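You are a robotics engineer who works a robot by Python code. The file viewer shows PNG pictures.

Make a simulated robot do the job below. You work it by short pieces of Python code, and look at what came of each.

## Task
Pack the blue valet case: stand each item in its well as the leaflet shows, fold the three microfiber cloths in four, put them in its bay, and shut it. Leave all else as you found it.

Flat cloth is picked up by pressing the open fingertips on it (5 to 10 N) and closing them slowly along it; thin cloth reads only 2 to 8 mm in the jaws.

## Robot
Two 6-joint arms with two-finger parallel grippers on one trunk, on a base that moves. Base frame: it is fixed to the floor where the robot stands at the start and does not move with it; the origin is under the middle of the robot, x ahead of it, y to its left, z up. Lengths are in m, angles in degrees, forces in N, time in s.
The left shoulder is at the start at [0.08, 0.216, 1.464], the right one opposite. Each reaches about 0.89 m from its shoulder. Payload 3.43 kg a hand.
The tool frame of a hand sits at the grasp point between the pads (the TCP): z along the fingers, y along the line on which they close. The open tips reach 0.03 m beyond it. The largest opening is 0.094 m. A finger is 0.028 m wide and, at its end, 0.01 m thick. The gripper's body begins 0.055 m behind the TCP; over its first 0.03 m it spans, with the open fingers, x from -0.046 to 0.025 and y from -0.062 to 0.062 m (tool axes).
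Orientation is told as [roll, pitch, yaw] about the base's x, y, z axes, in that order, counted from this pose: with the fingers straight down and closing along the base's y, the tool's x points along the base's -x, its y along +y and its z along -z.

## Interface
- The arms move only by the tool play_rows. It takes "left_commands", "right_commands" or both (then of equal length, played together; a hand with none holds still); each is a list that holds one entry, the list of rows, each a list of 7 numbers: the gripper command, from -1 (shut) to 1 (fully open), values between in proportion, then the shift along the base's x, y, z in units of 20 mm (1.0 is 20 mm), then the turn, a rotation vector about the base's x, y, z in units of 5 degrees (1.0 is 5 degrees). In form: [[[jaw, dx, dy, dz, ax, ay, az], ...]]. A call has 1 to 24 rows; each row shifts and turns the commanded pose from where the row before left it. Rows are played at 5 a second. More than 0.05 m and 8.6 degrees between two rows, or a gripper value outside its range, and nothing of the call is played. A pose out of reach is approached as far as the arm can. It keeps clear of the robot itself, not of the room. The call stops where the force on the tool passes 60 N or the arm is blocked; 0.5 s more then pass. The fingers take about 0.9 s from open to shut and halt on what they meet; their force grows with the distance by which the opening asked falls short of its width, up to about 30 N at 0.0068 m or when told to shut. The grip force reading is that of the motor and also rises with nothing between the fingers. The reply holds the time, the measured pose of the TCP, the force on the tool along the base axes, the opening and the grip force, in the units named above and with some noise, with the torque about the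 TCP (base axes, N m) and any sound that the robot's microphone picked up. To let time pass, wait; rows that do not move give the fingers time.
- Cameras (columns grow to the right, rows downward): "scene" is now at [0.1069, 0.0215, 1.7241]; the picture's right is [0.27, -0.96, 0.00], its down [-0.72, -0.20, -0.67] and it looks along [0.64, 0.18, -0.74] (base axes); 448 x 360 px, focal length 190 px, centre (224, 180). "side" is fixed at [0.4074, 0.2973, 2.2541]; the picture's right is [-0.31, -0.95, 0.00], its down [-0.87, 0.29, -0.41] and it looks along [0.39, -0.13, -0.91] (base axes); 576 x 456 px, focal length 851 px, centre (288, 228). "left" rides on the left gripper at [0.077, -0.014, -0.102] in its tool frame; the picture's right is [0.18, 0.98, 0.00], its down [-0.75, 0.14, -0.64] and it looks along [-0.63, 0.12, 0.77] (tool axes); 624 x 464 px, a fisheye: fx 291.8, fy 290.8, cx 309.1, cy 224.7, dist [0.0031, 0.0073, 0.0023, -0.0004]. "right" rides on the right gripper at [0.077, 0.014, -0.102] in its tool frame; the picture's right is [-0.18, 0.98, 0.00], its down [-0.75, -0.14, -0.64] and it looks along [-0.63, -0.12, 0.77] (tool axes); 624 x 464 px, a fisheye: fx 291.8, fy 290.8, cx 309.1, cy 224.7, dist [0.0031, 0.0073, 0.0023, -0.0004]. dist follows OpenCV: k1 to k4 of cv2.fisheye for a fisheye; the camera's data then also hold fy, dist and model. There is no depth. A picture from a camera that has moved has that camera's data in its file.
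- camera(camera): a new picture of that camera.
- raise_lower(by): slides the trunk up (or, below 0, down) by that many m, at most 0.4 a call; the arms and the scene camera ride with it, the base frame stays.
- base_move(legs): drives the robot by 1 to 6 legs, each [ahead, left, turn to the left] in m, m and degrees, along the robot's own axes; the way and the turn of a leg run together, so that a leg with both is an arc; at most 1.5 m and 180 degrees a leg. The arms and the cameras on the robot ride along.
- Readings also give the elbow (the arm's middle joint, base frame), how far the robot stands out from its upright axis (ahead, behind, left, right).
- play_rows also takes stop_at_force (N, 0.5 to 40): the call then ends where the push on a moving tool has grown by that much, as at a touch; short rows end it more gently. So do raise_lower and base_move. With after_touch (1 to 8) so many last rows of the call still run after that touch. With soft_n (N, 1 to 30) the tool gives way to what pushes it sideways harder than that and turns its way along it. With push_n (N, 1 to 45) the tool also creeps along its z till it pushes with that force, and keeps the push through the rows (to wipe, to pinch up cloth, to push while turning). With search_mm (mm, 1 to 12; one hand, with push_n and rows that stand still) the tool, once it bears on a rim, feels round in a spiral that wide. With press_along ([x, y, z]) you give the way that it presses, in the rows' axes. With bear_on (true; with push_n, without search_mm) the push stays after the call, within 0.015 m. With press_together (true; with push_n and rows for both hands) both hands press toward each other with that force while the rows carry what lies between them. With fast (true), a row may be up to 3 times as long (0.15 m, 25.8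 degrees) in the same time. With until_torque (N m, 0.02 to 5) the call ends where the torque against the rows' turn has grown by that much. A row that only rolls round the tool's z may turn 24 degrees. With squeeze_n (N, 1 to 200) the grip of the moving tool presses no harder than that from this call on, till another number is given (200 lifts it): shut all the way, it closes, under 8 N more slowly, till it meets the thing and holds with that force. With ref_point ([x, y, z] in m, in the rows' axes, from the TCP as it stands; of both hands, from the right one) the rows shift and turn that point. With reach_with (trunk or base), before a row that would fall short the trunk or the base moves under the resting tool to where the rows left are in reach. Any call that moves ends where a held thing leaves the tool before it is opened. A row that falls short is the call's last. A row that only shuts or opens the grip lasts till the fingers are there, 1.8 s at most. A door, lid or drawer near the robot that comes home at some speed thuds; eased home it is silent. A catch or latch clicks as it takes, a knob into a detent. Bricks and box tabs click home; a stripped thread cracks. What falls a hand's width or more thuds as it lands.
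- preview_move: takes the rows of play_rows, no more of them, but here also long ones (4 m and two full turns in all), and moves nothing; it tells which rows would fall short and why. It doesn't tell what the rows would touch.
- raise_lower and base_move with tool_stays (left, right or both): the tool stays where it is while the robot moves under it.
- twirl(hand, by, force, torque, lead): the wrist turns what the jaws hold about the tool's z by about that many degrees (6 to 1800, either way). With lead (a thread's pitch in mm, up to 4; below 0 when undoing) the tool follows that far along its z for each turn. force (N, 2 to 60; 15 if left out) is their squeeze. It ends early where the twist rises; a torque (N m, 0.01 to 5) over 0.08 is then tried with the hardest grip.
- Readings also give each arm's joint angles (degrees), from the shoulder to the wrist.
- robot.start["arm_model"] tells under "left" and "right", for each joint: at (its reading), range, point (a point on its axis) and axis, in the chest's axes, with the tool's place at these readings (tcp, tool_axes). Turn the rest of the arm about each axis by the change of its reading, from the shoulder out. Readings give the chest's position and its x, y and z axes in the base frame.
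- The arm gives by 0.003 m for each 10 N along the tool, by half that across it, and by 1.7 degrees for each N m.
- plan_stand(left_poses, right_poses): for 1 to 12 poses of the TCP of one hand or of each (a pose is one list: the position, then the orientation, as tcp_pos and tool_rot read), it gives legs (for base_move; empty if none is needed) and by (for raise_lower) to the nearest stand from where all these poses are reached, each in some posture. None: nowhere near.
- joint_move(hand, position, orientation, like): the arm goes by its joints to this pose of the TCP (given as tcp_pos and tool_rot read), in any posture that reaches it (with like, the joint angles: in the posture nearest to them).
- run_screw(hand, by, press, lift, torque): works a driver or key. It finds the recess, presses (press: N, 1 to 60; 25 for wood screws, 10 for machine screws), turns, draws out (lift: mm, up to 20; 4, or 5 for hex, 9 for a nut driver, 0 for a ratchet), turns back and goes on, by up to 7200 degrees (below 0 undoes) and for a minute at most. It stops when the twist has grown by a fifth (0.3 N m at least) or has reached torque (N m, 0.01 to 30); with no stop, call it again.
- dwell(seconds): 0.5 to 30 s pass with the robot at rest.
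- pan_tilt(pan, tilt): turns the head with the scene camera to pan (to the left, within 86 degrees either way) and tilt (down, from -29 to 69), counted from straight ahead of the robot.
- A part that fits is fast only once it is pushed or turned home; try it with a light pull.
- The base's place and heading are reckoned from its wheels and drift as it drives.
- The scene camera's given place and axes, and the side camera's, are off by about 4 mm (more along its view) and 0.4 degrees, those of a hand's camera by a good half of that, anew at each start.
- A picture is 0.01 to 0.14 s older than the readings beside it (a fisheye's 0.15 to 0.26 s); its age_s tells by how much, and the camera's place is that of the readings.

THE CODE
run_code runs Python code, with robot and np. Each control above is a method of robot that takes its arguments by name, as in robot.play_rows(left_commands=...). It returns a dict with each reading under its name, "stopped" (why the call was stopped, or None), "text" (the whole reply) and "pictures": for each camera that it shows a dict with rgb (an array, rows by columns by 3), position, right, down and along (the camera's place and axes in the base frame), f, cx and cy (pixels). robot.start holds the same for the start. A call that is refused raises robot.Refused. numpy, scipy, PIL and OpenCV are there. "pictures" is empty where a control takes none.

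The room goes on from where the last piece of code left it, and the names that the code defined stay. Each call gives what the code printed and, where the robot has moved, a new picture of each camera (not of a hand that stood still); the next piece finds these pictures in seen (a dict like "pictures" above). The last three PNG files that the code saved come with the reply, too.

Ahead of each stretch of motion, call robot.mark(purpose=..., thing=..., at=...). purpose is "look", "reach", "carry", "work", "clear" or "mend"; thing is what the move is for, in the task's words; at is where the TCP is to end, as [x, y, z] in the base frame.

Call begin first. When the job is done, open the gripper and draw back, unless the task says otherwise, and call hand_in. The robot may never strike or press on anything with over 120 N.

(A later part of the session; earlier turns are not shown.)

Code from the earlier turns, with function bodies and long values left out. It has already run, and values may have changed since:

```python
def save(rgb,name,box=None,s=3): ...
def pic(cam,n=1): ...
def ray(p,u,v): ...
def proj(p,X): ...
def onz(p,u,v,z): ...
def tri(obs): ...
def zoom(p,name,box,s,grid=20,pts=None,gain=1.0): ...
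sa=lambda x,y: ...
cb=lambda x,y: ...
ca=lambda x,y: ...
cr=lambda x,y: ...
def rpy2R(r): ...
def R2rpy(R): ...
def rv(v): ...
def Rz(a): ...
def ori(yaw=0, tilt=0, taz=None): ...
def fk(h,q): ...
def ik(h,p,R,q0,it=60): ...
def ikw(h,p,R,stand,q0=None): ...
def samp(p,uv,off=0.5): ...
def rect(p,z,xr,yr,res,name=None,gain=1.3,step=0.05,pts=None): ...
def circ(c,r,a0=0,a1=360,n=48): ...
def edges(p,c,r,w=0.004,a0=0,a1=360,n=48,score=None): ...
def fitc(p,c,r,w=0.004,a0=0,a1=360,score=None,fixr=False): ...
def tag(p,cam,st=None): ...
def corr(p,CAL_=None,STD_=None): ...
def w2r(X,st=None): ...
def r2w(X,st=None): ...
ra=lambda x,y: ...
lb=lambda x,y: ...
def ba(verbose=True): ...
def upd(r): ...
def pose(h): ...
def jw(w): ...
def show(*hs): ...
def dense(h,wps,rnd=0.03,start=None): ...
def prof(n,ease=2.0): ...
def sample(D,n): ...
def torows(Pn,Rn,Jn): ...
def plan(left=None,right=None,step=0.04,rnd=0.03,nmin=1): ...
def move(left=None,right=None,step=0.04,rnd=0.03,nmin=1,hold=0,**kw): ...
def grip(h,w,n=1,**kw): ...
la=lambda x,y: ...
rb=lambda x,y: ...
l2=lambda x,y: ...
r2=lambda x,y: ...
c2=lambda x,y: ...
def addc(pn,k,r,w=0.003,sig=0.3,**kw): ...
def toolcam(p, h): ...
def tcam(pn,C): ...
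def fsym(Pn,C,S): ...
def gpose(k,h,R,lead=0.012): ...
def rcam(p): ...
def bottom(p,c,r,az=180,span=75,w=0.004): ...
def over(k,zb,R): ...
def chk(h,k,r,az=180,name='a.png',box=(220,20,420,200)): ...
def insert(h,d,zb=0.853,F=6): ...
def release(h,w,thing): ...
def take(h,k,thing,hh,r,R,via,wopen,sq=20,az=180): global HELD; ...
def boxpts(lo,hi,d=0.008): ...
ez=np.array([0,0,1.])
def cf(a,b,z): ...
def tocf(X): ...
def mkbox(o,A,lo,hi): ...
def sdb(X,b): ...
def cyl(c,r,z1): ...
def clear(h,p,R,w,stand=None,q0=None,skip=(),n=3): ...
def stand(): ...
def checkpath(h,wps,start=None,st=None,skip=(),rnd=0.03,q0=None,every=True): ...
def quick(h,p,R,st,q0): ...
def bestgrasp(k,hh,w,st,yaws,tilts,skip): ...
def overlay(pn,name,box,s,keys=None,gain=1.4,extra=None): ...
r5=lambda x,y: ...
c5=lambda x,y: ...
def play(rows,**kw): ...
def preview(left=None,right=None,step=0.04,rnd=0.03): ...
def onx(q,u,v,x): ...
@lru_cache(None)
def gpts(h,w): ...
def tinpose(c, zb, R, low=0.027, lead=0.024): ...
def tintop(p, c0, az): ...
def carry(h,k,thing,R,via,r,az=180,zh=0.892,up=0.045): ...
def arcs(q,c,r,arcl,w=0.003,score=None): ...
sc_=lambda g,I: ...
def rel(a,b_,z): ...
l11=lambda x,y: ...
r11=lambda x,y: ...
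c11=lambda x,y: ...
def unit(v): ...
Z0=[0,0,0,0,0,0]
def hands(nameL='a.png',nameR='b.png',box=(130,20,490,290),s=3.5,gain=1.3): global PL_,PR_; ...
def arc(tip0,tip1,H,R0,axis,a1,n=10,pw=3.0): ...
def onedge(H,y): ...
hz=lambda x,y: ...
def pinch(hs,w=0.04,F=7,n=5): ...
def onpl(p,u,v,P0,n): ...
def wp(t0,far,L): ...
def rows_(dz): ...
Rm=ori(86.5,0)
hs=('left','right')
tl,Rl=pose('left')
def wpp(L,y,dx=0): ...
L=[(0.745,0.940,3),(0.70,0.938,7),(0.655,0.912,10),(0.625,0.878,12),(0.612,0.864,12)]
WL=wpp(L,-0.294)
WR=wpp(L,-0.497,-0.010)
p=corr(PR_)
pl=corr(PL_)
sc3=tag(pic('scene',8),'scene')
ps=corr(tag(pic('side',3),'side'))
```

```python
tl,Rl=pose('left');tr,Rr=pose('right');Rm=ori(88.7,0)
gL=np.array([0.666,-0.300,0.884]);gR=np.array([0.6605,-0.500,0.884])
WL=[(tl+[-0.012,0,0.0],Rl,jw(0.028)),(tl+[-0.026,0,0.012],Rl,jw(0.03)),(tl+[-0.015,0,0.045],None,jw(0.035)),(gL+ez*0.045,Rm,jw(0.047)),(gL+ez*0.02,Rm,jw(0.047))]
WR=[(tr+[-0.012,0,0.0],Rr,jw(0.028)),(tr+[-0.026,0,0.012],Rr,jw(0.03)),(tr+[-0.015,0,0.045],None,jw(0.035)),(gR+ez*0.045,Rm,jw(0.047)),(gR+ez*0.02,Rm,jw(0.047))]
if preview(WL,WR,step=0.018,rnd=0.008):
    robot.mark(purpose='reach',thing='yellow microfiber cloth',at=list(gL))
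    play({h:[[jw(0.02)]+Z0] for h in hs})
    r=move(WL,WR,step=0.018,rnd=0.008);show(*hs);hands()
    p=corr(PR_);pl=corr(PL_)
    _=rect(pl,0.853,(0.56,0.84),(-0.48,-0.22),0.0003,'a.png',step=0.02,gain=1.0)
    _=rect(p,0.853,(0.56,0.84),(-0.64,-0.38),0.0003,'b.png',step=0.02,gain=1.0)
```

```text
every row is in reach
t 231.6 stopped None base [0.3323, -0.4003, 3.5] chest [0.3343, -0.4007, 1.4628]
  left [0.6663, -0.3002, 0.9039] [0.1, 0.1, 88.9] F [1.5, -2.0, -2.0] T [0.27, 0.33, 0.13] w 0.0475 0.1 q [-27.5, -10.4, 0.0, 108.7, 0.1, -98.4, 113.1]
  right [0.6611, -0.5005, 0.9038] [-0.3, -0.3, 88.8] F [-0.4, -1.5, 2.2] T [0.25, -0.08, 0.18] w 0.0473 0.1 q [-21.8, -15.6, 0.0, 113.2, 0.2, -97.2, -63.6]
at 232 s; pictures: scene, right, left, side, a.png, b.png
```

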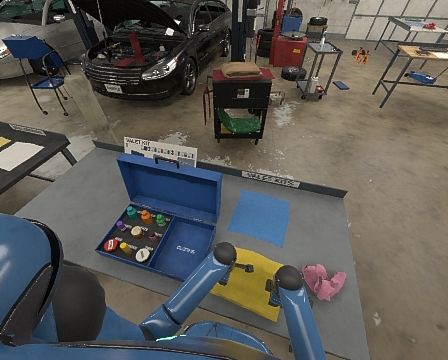

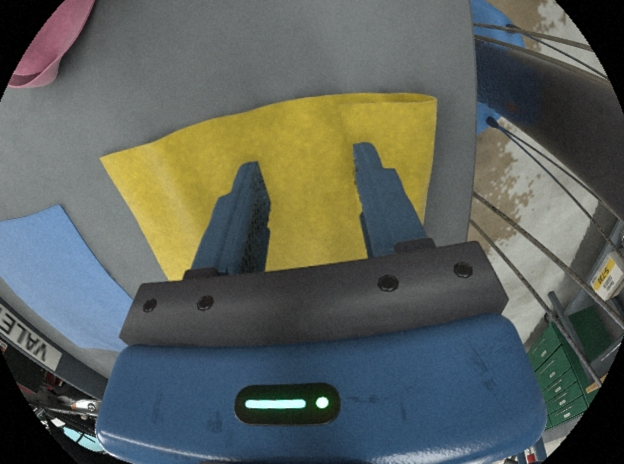

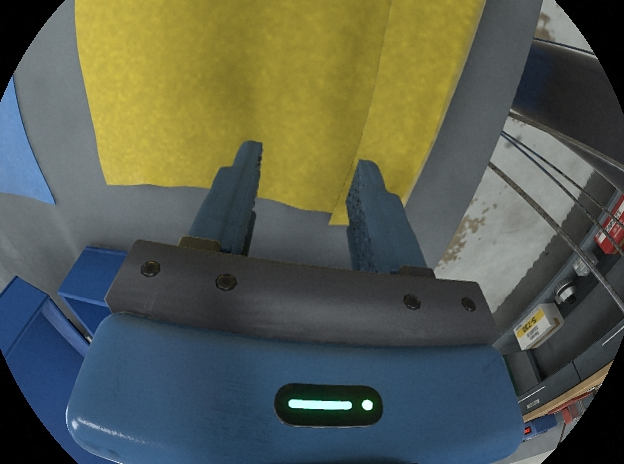

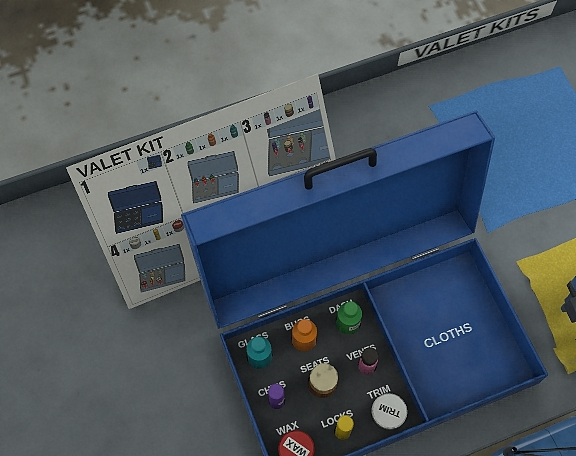

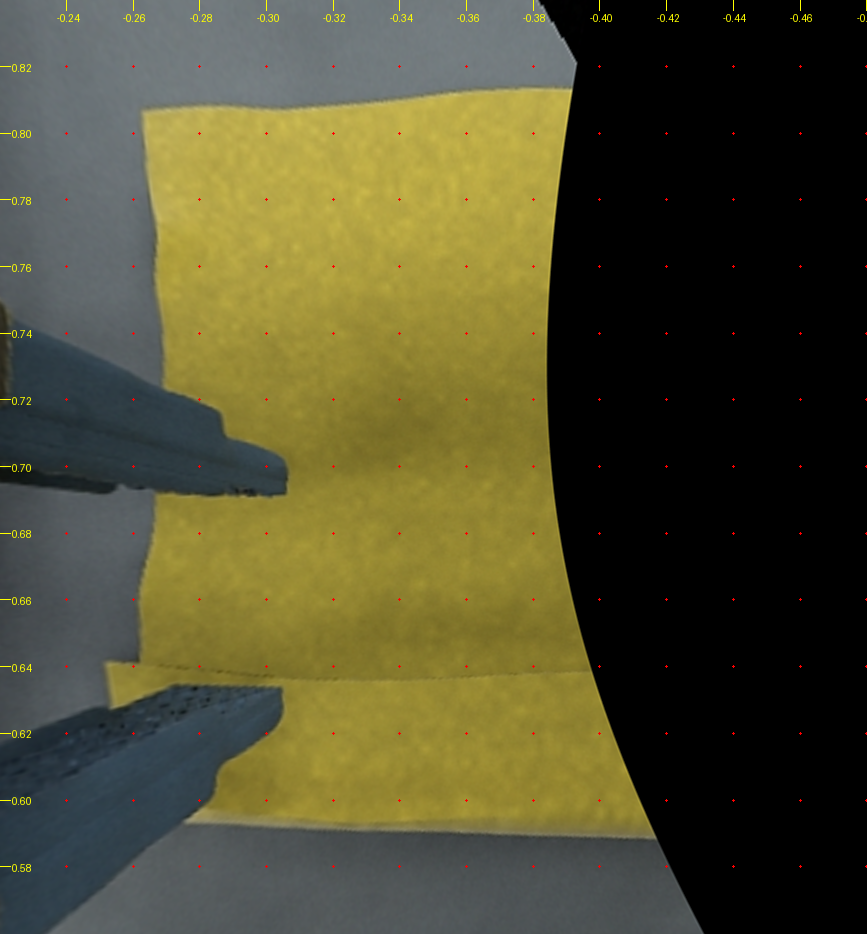

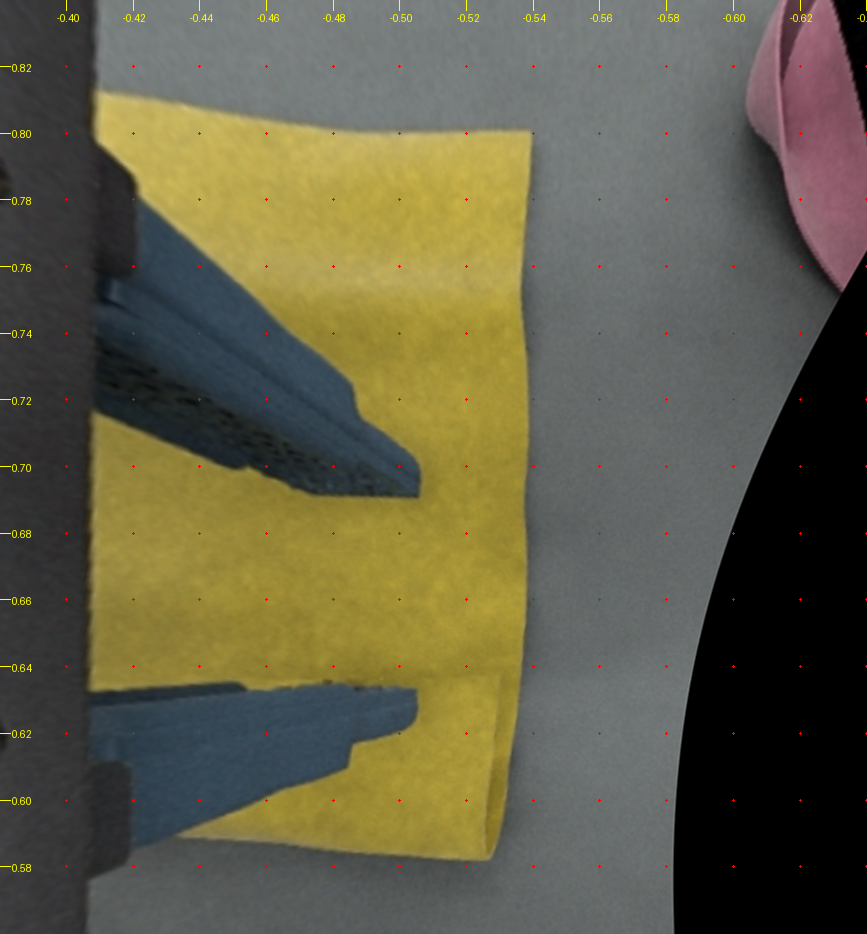

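```python
gL=np.array([0.670,-0.300,0.8825]);gR=np.array([0.666,-0.500,0.8825])
r=move([(gL,Rm,jw(0.042))],[(gR,Rm,jw(0.042))],step=0.01);show(*hs)
r=play({h:[[jw(0.042)]+Z0]*3 for h in hs},push_n=7);show(*hs)
r=play({h:[[jw(w)]+Z0 for w in (0.03,0.018,0.0)] for h in hs});show(*hs)
hands()
```

```text
t 233.1 stopped None base [0.3323, -0.4003, 3.5] chest [0.334, -0.4008, 1.4628]
  left [0.6703, -0.2996, 0.8826] [0.2, 0.1, 88.4] F [0.7, -1.4, 1.9] T [0.17, 0.18, 0.09] w 0.0425 0.1 q [-27.1, -9.8, 0.0, 104.3, 0.1, -94.6, 112.1]
  right [0.6657, -0.4995, 0.8826] [0.1, 0.3, 88.8] F [-0.1, -0.7, 2.0] T [0.08, -0.07, 0.29] w 0.0442 0.1 q [-21.9, -14.4, 0.0, 108.4, -0.3, -94.2, -63.6]
t 233.9 stopped None base [0.3323, -0.4003, 3.5] chest [0.3335, -0.4007, 1.4629]
  left [0.6702, -0.2996, 0.8815] [0.2, 0.1, 88.4] F [0.3, -1.6, 4.5] T [0.19, 0.16, 0.1] w 0.0425 0.0 q [-27.1, -9.7, 0.0, 104.0, 0.1, -94.5, 112.1]
  right [0.6657, -0.4994, 0.8819] [0.2, 0.3, 88.8] F [-0.4, -1.3, 8.6] T [0.04, 0.19, 0.22] w 0.0413 0.8 q [-21.8, -14.3, 0.0, 108.1, -0.2, -94.2, -63.6]
t 236.3 stopped None base [0.3323, -0.4003, 3.5] chest [0.3329, -0.4006, 1.4628]
  left [0.6698, -0.3003, 0.8813] [0.3, -0.1, 88.4] F [-1.4, 0.4, 4.9] T [0.02, 0.27, 0.16] w 0.0022 20.3 q [-27.3, -9.5, 0.0, 103.8, 0.0, -94.7, 112.3]
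  right [0.6664, -0.4995, 0.882] [0.4, 0.0, 88.7] F [-1.9, 0.3, 5.3] T [0.06, -0.18, 0.04] w 0.0022 29.7 q [-21.4, -14.1, 0.0, 108.0, 0.2, -94.3, -64.0]
at 236 s; pictures: scene, right, left, side, a.png, b.png
```

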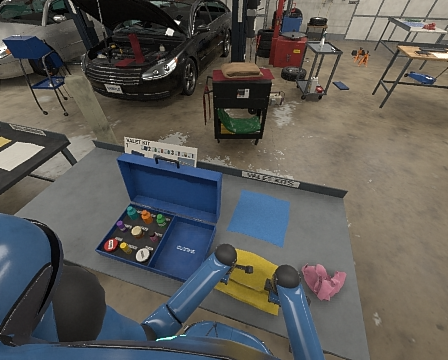

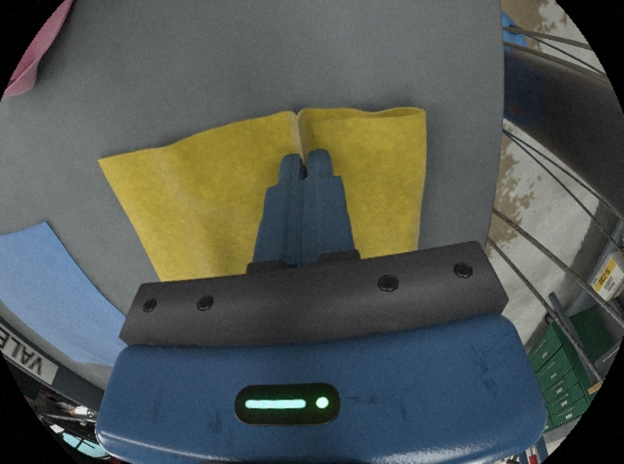

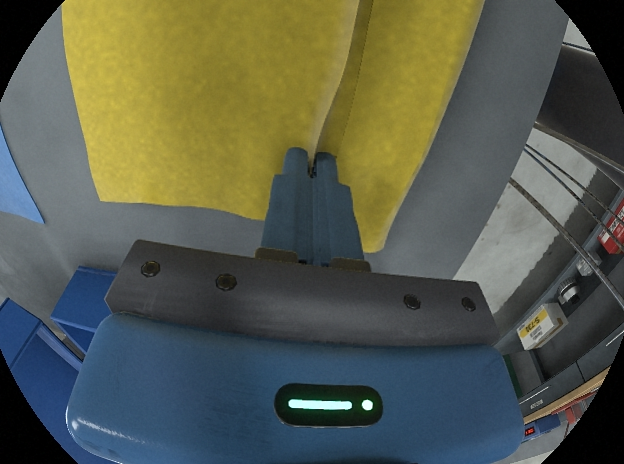

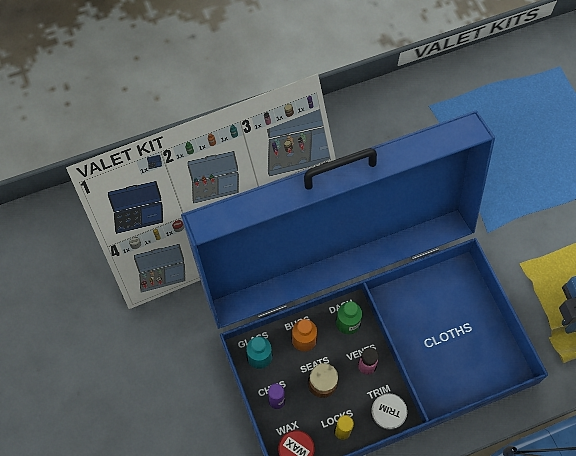

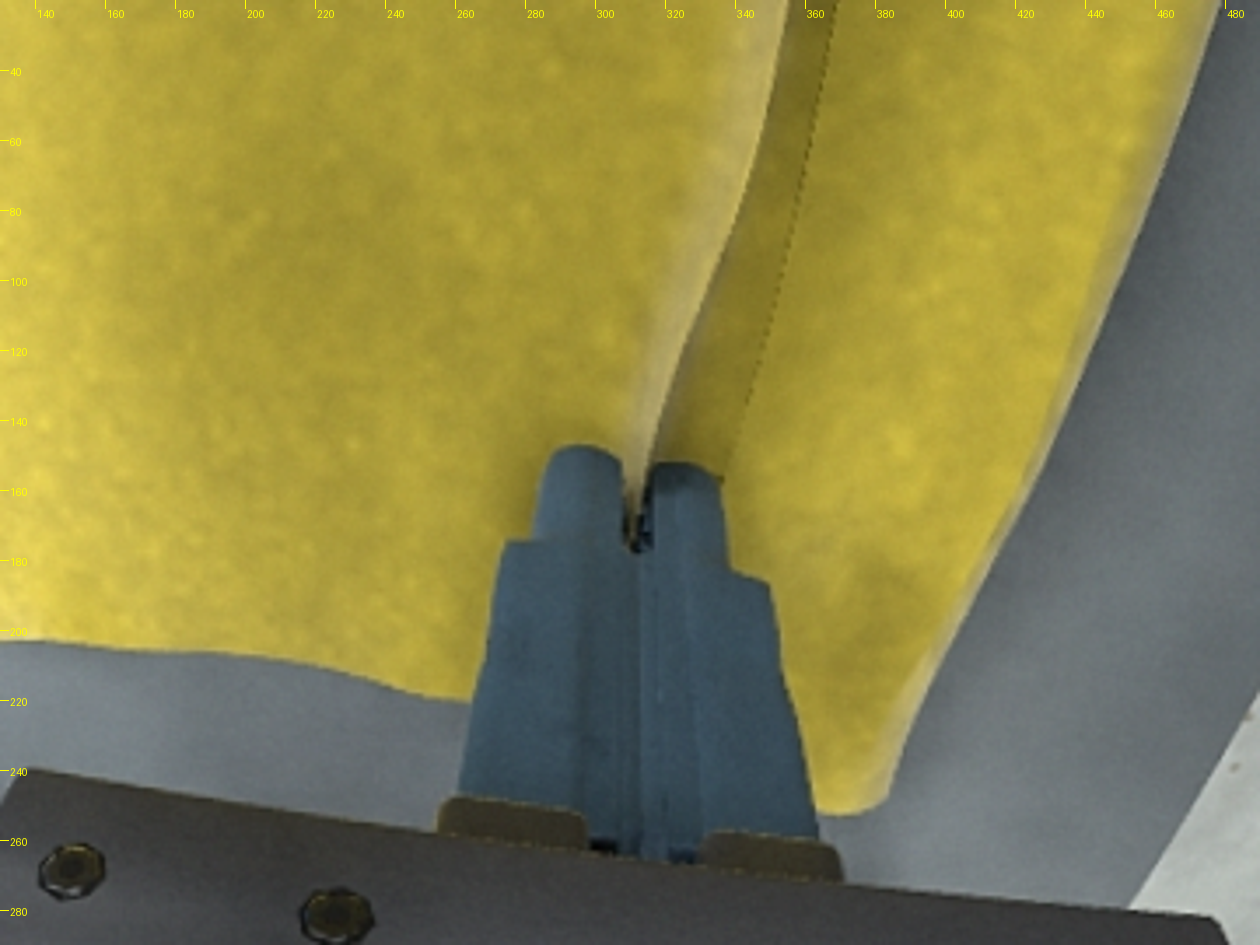

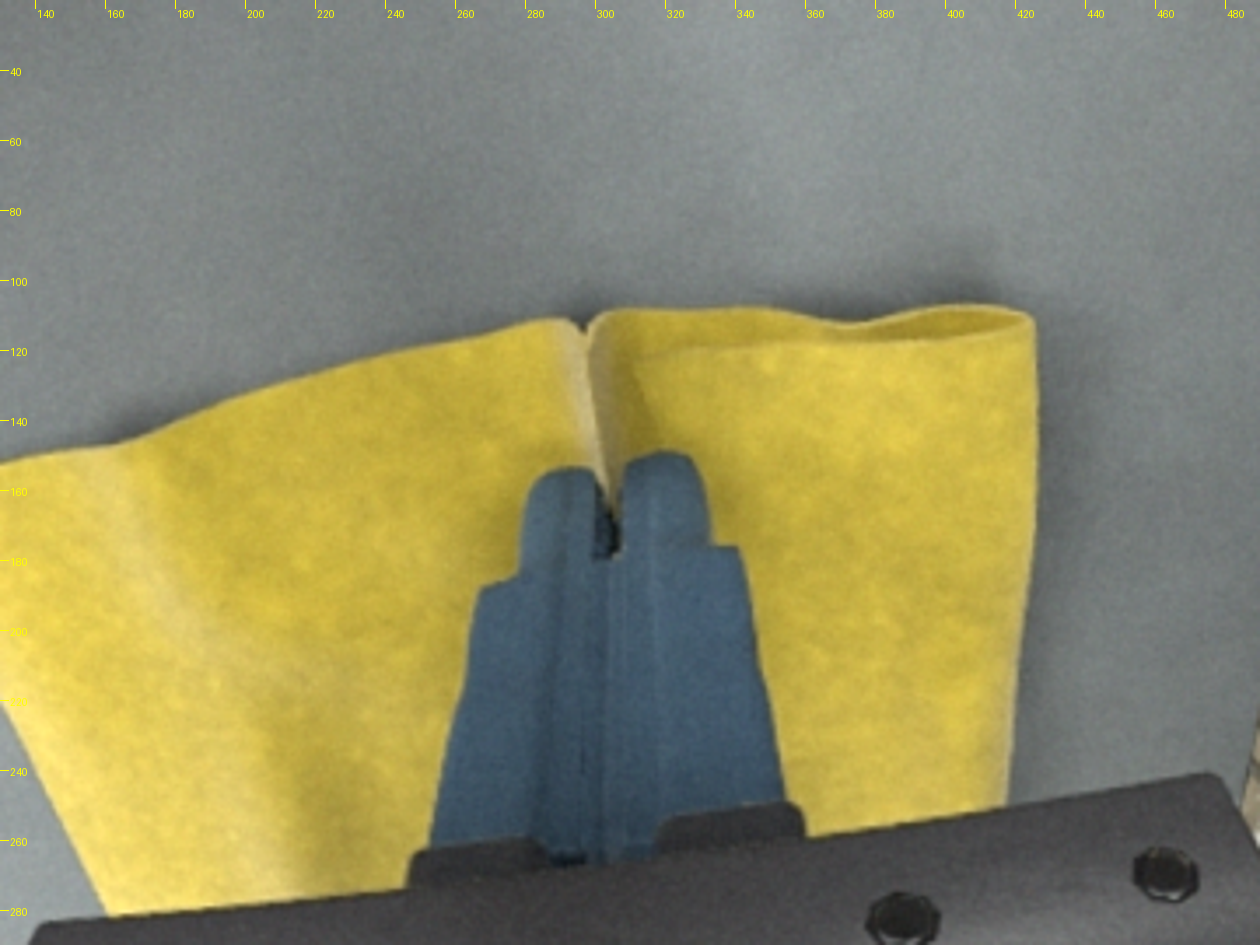

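```python
def wpp(L,y,yaw=90,dx=0,jaw=-1):
    out=[]
    for x,z,tilt in L:
        R=ori(yaw,tilt,yaw-90);out.append((np.array([x+dx,y,z])-R[:,2]*.03,R,jaw))
    return out
L=[(0.670,0.90,2),(0.685,0.955,9),(0.73,0.995,17),(0.80,1.003,19),(0.835,1.0,20)]
WL=wpp(L,-0.300);WR=wpp(L,-0.500,dx=-0.002)
checkpath('left',WL)
if preview(WL,WR,step=0.03,rnd=0.02):
    robot.mark(purpose='work',thing='yellow microfiber cloth',at=list(WL[-1][0]))
    r=move(WL,WR,step=0.03,rnd=0.02);show(*hs);hands(box=(200,0,420,220),s=5)
```

```text
n 13 max ik err 0.0001 end q [-22.   6.   0. 111.  -6. -98. 107.] max|q6| 104.0 max dq 5.0
   ((-0.002, 'fing', 'table'), 0, array([ 0.67 , -0.3  ,  0.881]), array([-27.,  -9.,   0., 104.,   0., -95., 112.]), np.float64(0.0))
   ((0.095, 'body', 'lid'), 13, array([ 0.825, -0.3  ,  1.028]), array([-22.,   6.,   0., 111.,  -6., -98., 107.]), np.float64(0.0001))
   ((0.104, 'fing', 'wallR'), 6, array([ 0.694, -0.3  ,  0.998]), array([ -29.,  -10.,    0.,  124.,   -5., -104.,  114.]), np.float64(0.0))
every row is in reach
t 239.0 stopped None base [0.3323, -0.4003, 3.5] chest [0.3342, -0.4008, 1.4628]
  left [0.825, -0.2991, 1.0267] [-20.1, 0.1, 90.0] F [-0.5, -0.5, -0.6] T [0.16, 0.16, 0.15] w 0.0022 21.0 q [-21.8, 5.8, 0.0, 111.6, -6.2, -98.2, 106.6]
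  right [0.8231, -0.5, 1.0263] [-20.0, 0.2, 90.0] F [-1.5, -1.3, -0.5] T [0.03, -0.36, 0.24] w 0.0022 30.3 q [-15.6, 1.7, 0.0, 116.5, -6.7, -99.2, -73.3]
at 239 s; pictures: scene, right, left, side, a.png, b.png
```

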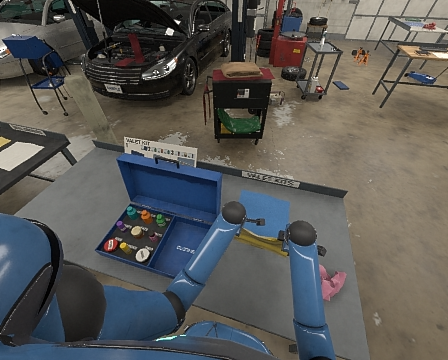

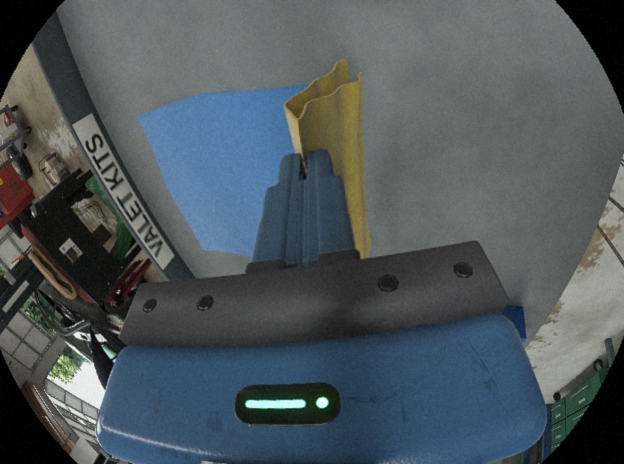

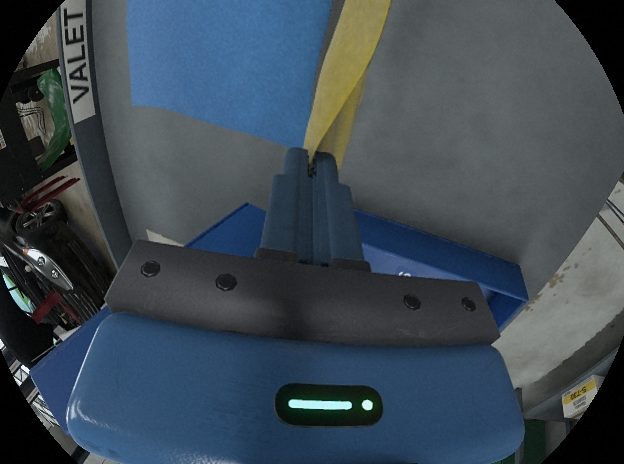

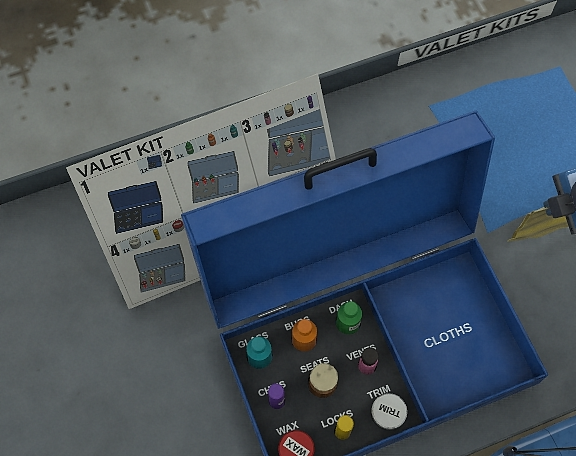

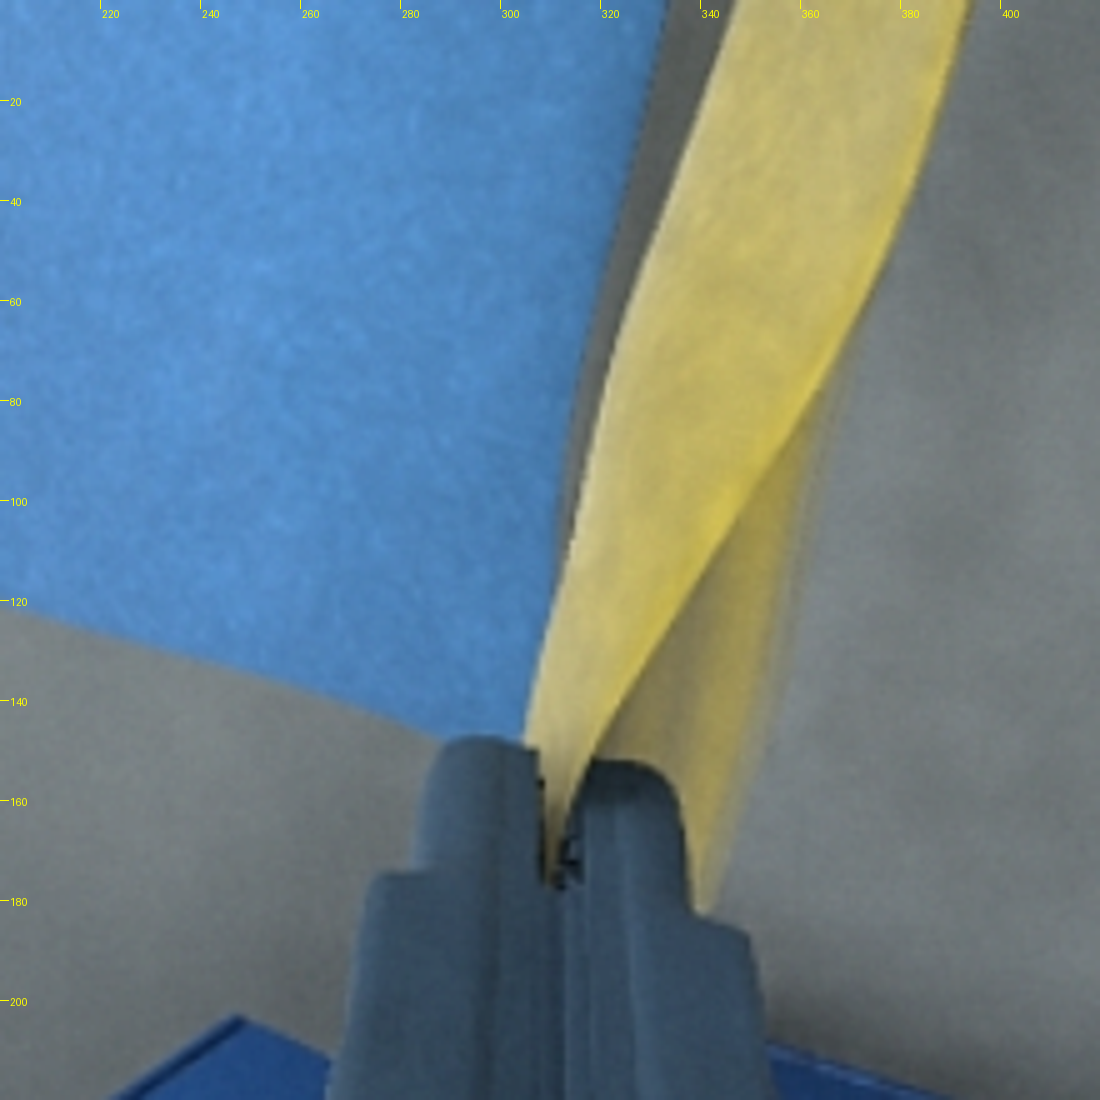

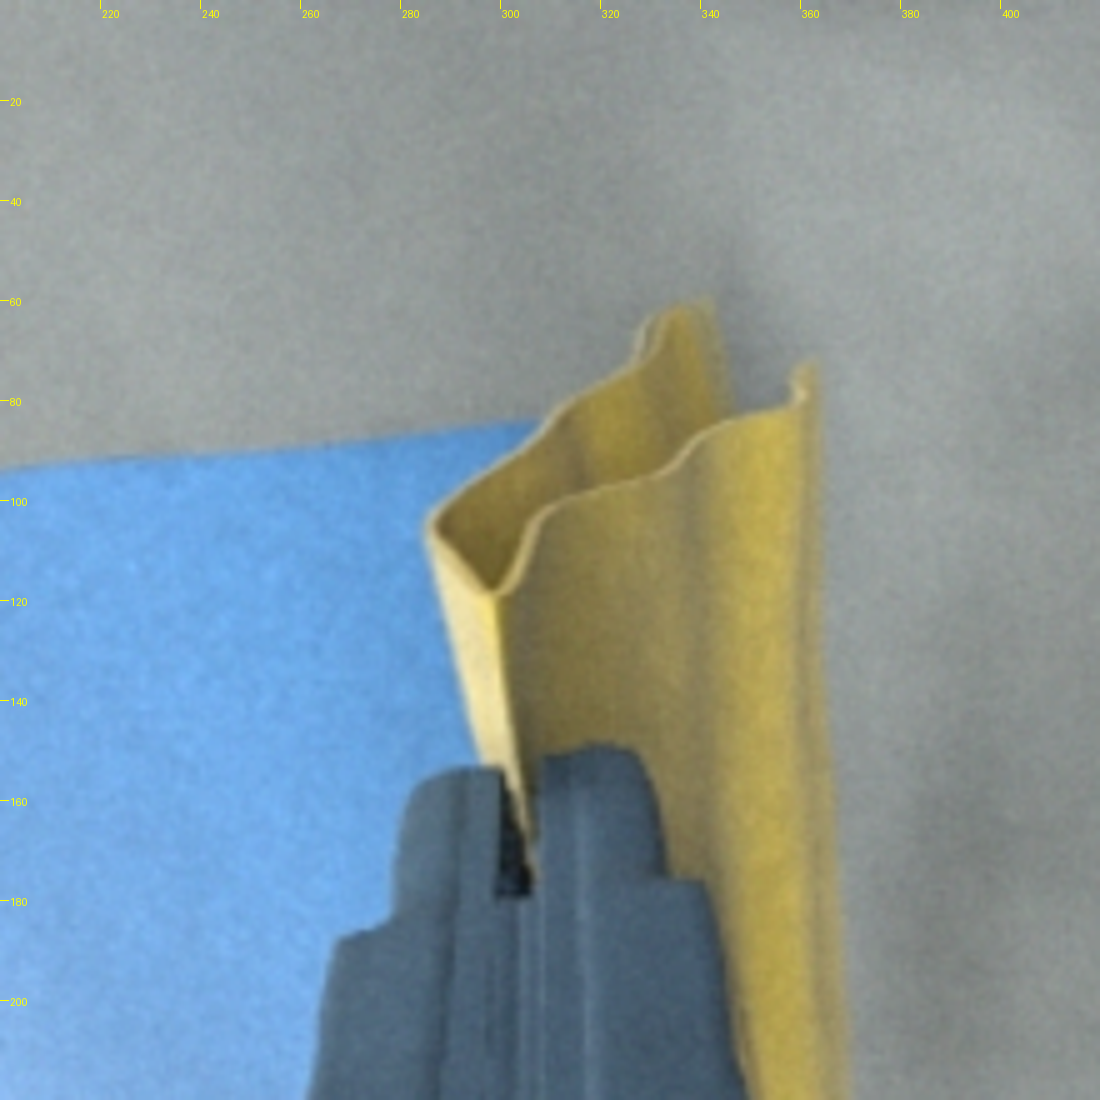

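```python
L=[(0.815,0.975,20),(0.765,0.960,22),(0.720,0.925,26),(0.687,0.885,31),(0.668,0.867,35)]
WL=wpp(L,-0.300);WR=wpp(L,-0.500,dx=-0.002)
if preview(WL,WR,step=0.022,rnd=0.015):
    robot.mark(purpose='work',thing='yellow microfiber cloth',at=list(WL[-1][0]))
    r=move(WL,WR,step=0.022,rnd=0.015);show(*hs);hands(box=(60,0,420,270),s=3.3,gain=1.1)
```

```text
every row is in reach
t 244.6 stopped None base [0.3323, -0.4003, 3.5] chest [0.3343, -0.4007, 1.4628]
  left [0.6508, -0.3002, 0.8918] [-35.1, 0.3, 90.2] F [1.4, -2.6, 0.4] T [0.32, 0.23, 0.2] w 0.0022 21.1 q [-45.5, -27.7, 0.0, 112.6, -26.3, -60.1, 140.7]
  right [0.6484, -0.5001, 0.8915] [-35.1, 0.0, 90.1] F [0.2, -1.3, 1.8] T [0.14, 0.09, 0.22] w 0.0022 29.8 q [-43.5, -31.7, 0.0, 114.6, -28.7, -60.6, -33.9]
at 245 s; pictures: scene, right, left, side, a.png, b.png
```

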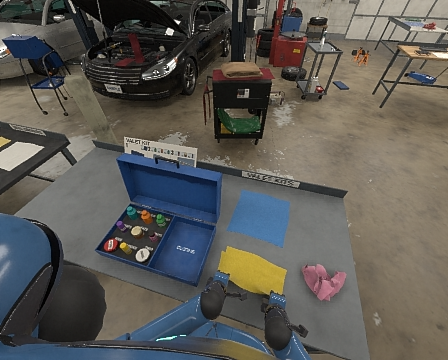

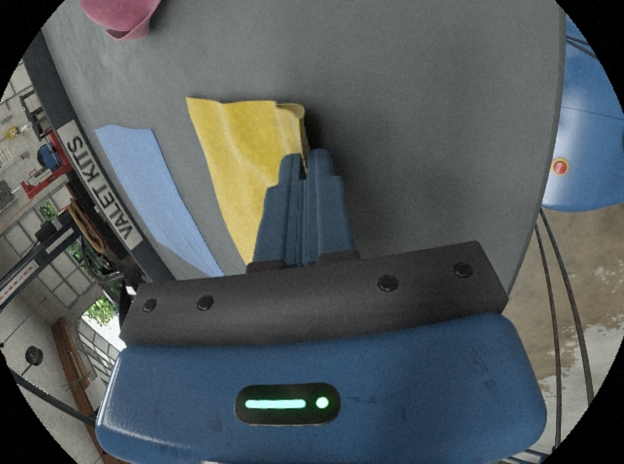

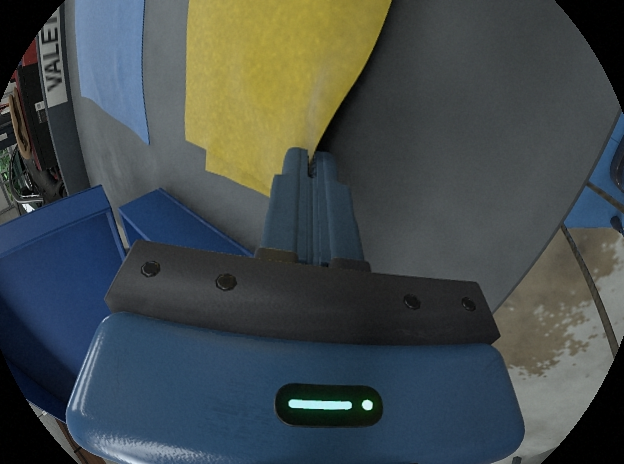

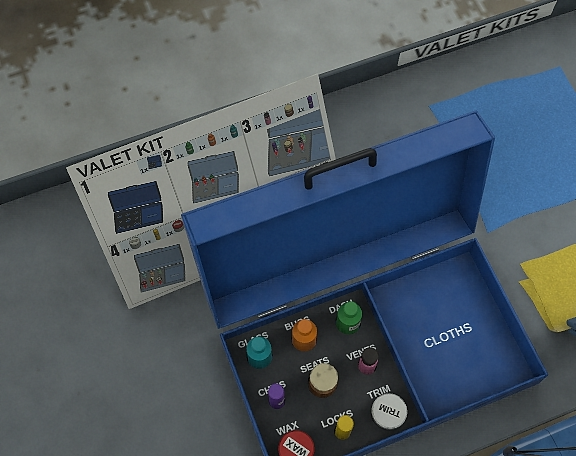

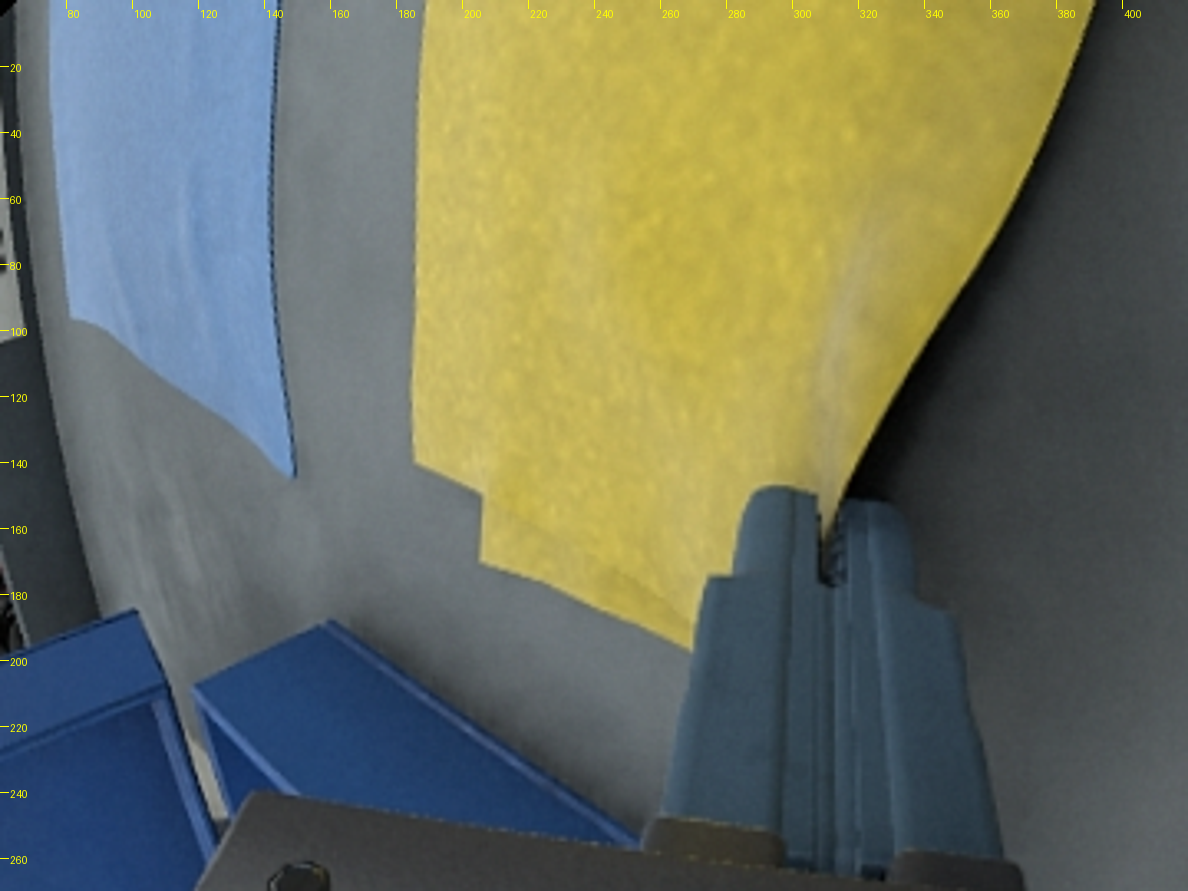

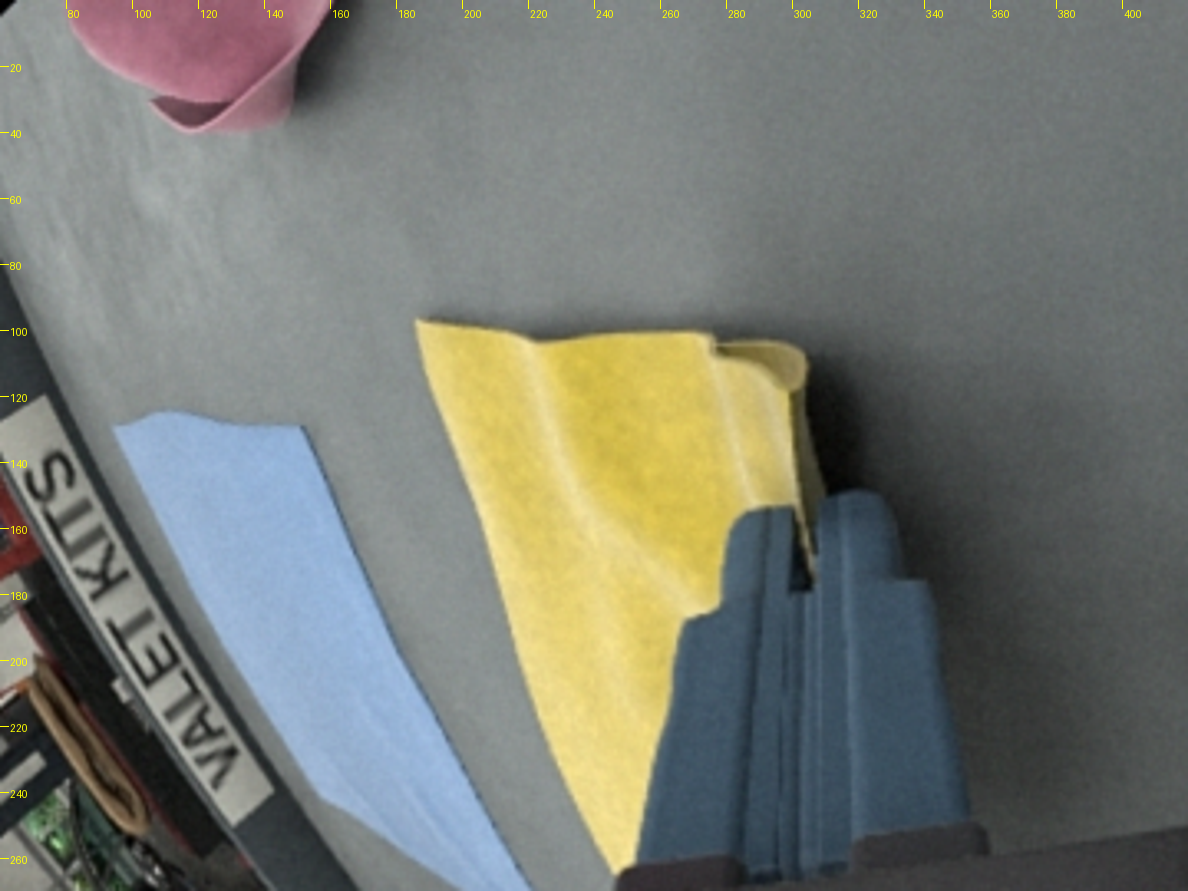

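```python
p=corr(PR_);pl=corr(PL_)
print('L top',onz(pl,185,140,0.854),'L bot',onz(pl,205,170,0.853),'R top',onz(p,186,97,0.854))
ps=corr(tag(pic('side',3),'side'));print(onz(ps,519,263,0.854),onz(ps,518,282,0.853))
_=rect(pl,0.853,(0.60,0.86),(-0.48,-0.22),0.0003,'a.png',step=0.02,gain=1.0)
_=rect(p,0.853,(0.60,0.86),(-0.64,-0.38),0.0003,'b.png',step=0.02,gain=1.0)
zoom(PR_,'c.png',(170,70,330,190),7,gain=1.0)
```

```text
L top [ 0.7986 -0.268   0.854 ] L bot [ 0.7708 -0.2496  0.853 ] R top [ 0.7809 -0.5455  0.854 ]
[ 0.8028 -0.2649  0.854 ] [ 0.7709 -0.2486  0.853 ]
at 245 s; pictures: a.png, b.png, c.png
```

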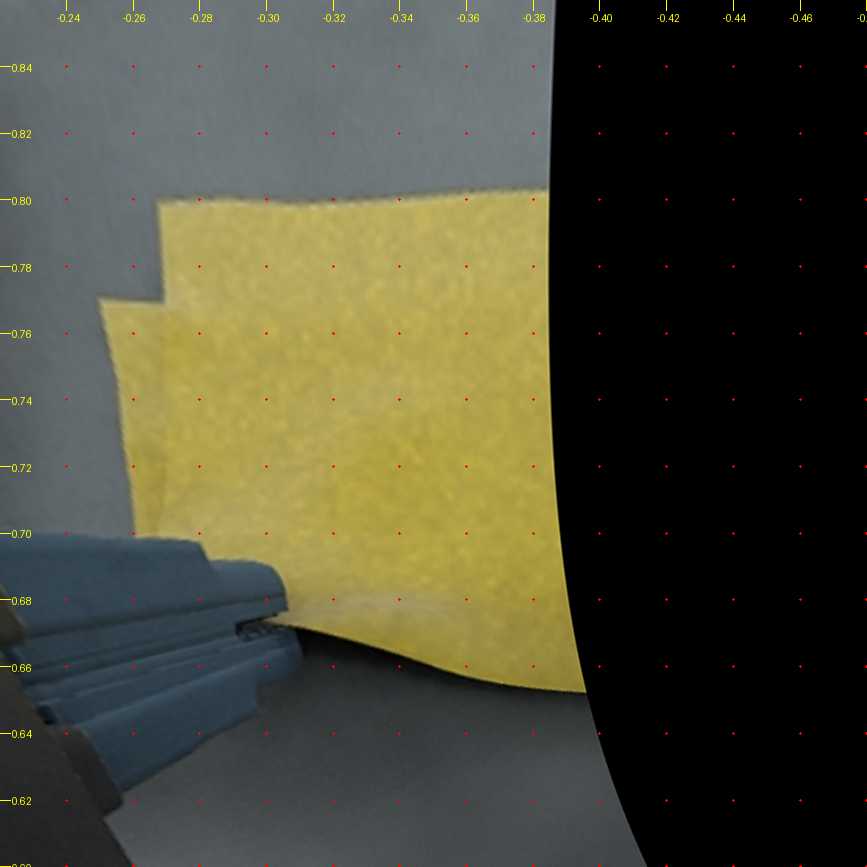

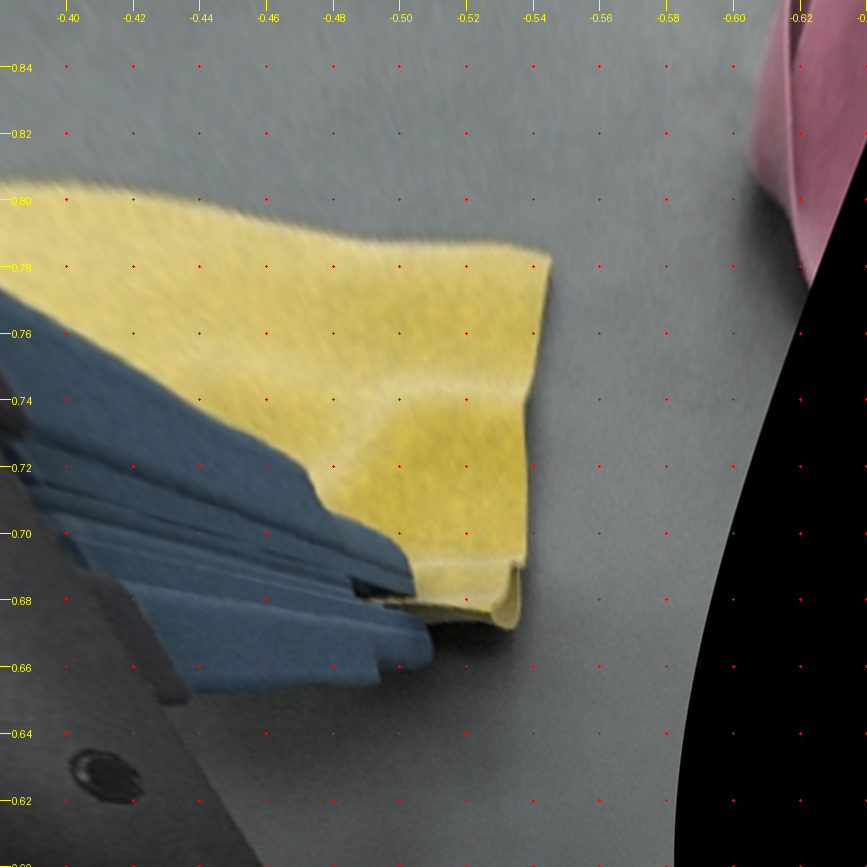

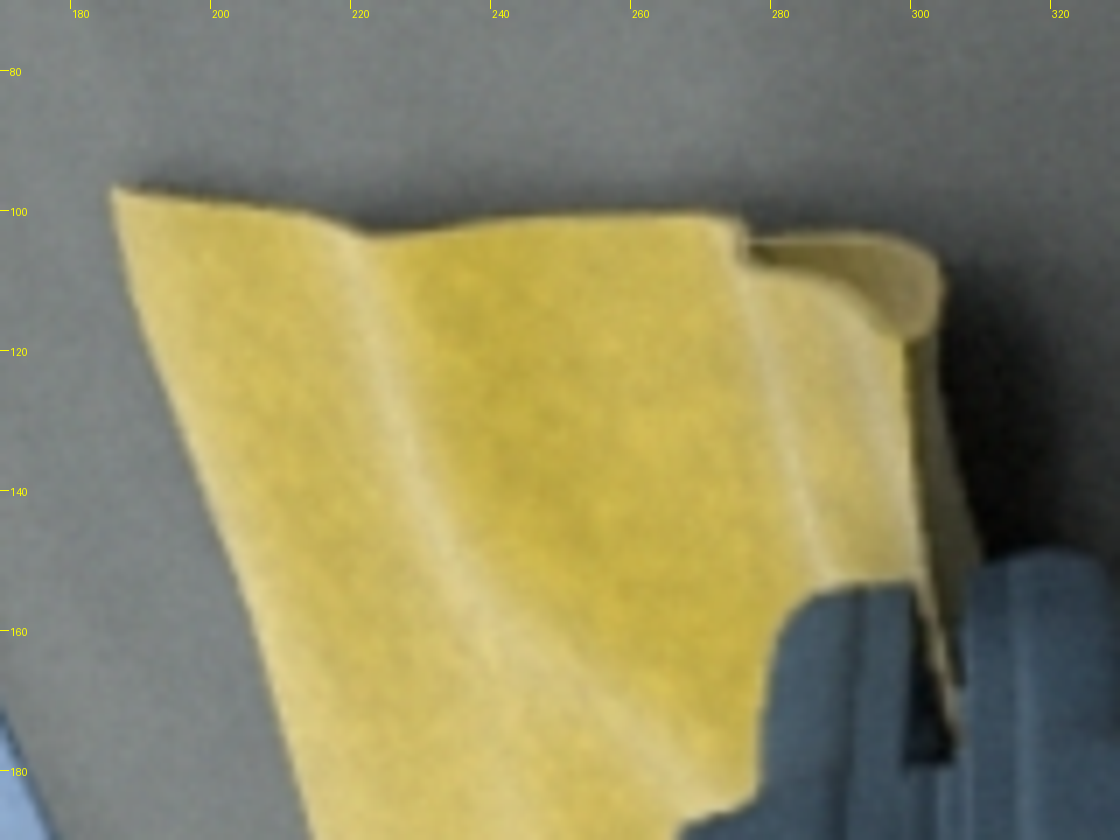

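```python
tl,Rl=pose('left');tr,Rr=pose('right')
R0y=ori(-1,0);g=np.array([0.722,-0.399,0.884])
WL=[(tl+[-0.010,0,0.003],Rl,jw(0.022)),(tl+[-0.028,0,0.014],ori(90,32,0),jw(0.024)),(tl+[-0.022,0,0.055],ori(85,20,0),jw(0.03)),(np.array([0.675,-0.34,0.955]),ori(45,6,0),jw(0.045)),(g+ez*0.055,R0y,jw(0.056))]
WR=[(tr+[-0.010,0,0.003],Rr,jw(0.022)),(tr+[-0.028,0,0.014],ori(90,32,0),jw(0.024)),(tr+[-0.022,-0.005,0.055],ori(90,20,0),jw(0.03)),(np.array([0.66,-0.57,0.965]),ori(90,12,0),jw(0.04)),(np.array([0.70,-0.64,0.975]),ori(90,8,0),jw(0.045))]
if preview(WL,WR,step=0.03,rnd=0.008):
    robot.mark(purpose='clear',thing='yellow microfiber cloth',at=list(WL[2][0]))
    play({h:[[jw(0.018),0,0,0.1,0,0,0],[jw(0.02),-0.25,0,0.05,0,0,0]] for h in hs})
    robot.mark(purpose='reach',thing='yellow microfiber cloth',at=list(g))
    r=move(WL[1:],WR[1:],step=0.03,rnd=0.012);show(*hs);hands(box=(60,0,560,300),s=2.5,gain=1.1)
    pl=corr(PL_);_=rect(pl,0.854,(0.60,0.86),(-0.58,-0.22),0.0003,'c.png',step=0.02,gain=1.0)
```

```text
every row is in reach
t 250.6 stopped None base [0.3323, -0.4003, 3.5] chest [0.3341, -0.4007, 1.4628]
  left [0.722, -0.3992, 0.939] [-0.3, -0.1, -1.4] F [-0.4, -1.0, 0.0] T [0.19, 0.1, 0.17] w 0.0568 0.0 q [-37.6, 5.2, 0.0, 98.4, 0.2, -103.4, 32.8]
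  right [0.6999, -0.6406, 0.9753] [-8.4, 0.0, 89.9] F [-1.2, -0.5, -0.4] T [-0.02, -0.06, 0.09] w 0.0432 0.2 q [10.2, -16.2, 0.0, 126.2, 1.0, -101.7, -96.4]
at 251 s; pictures: scene, right, left, side, a.png, b.png, c.png
```

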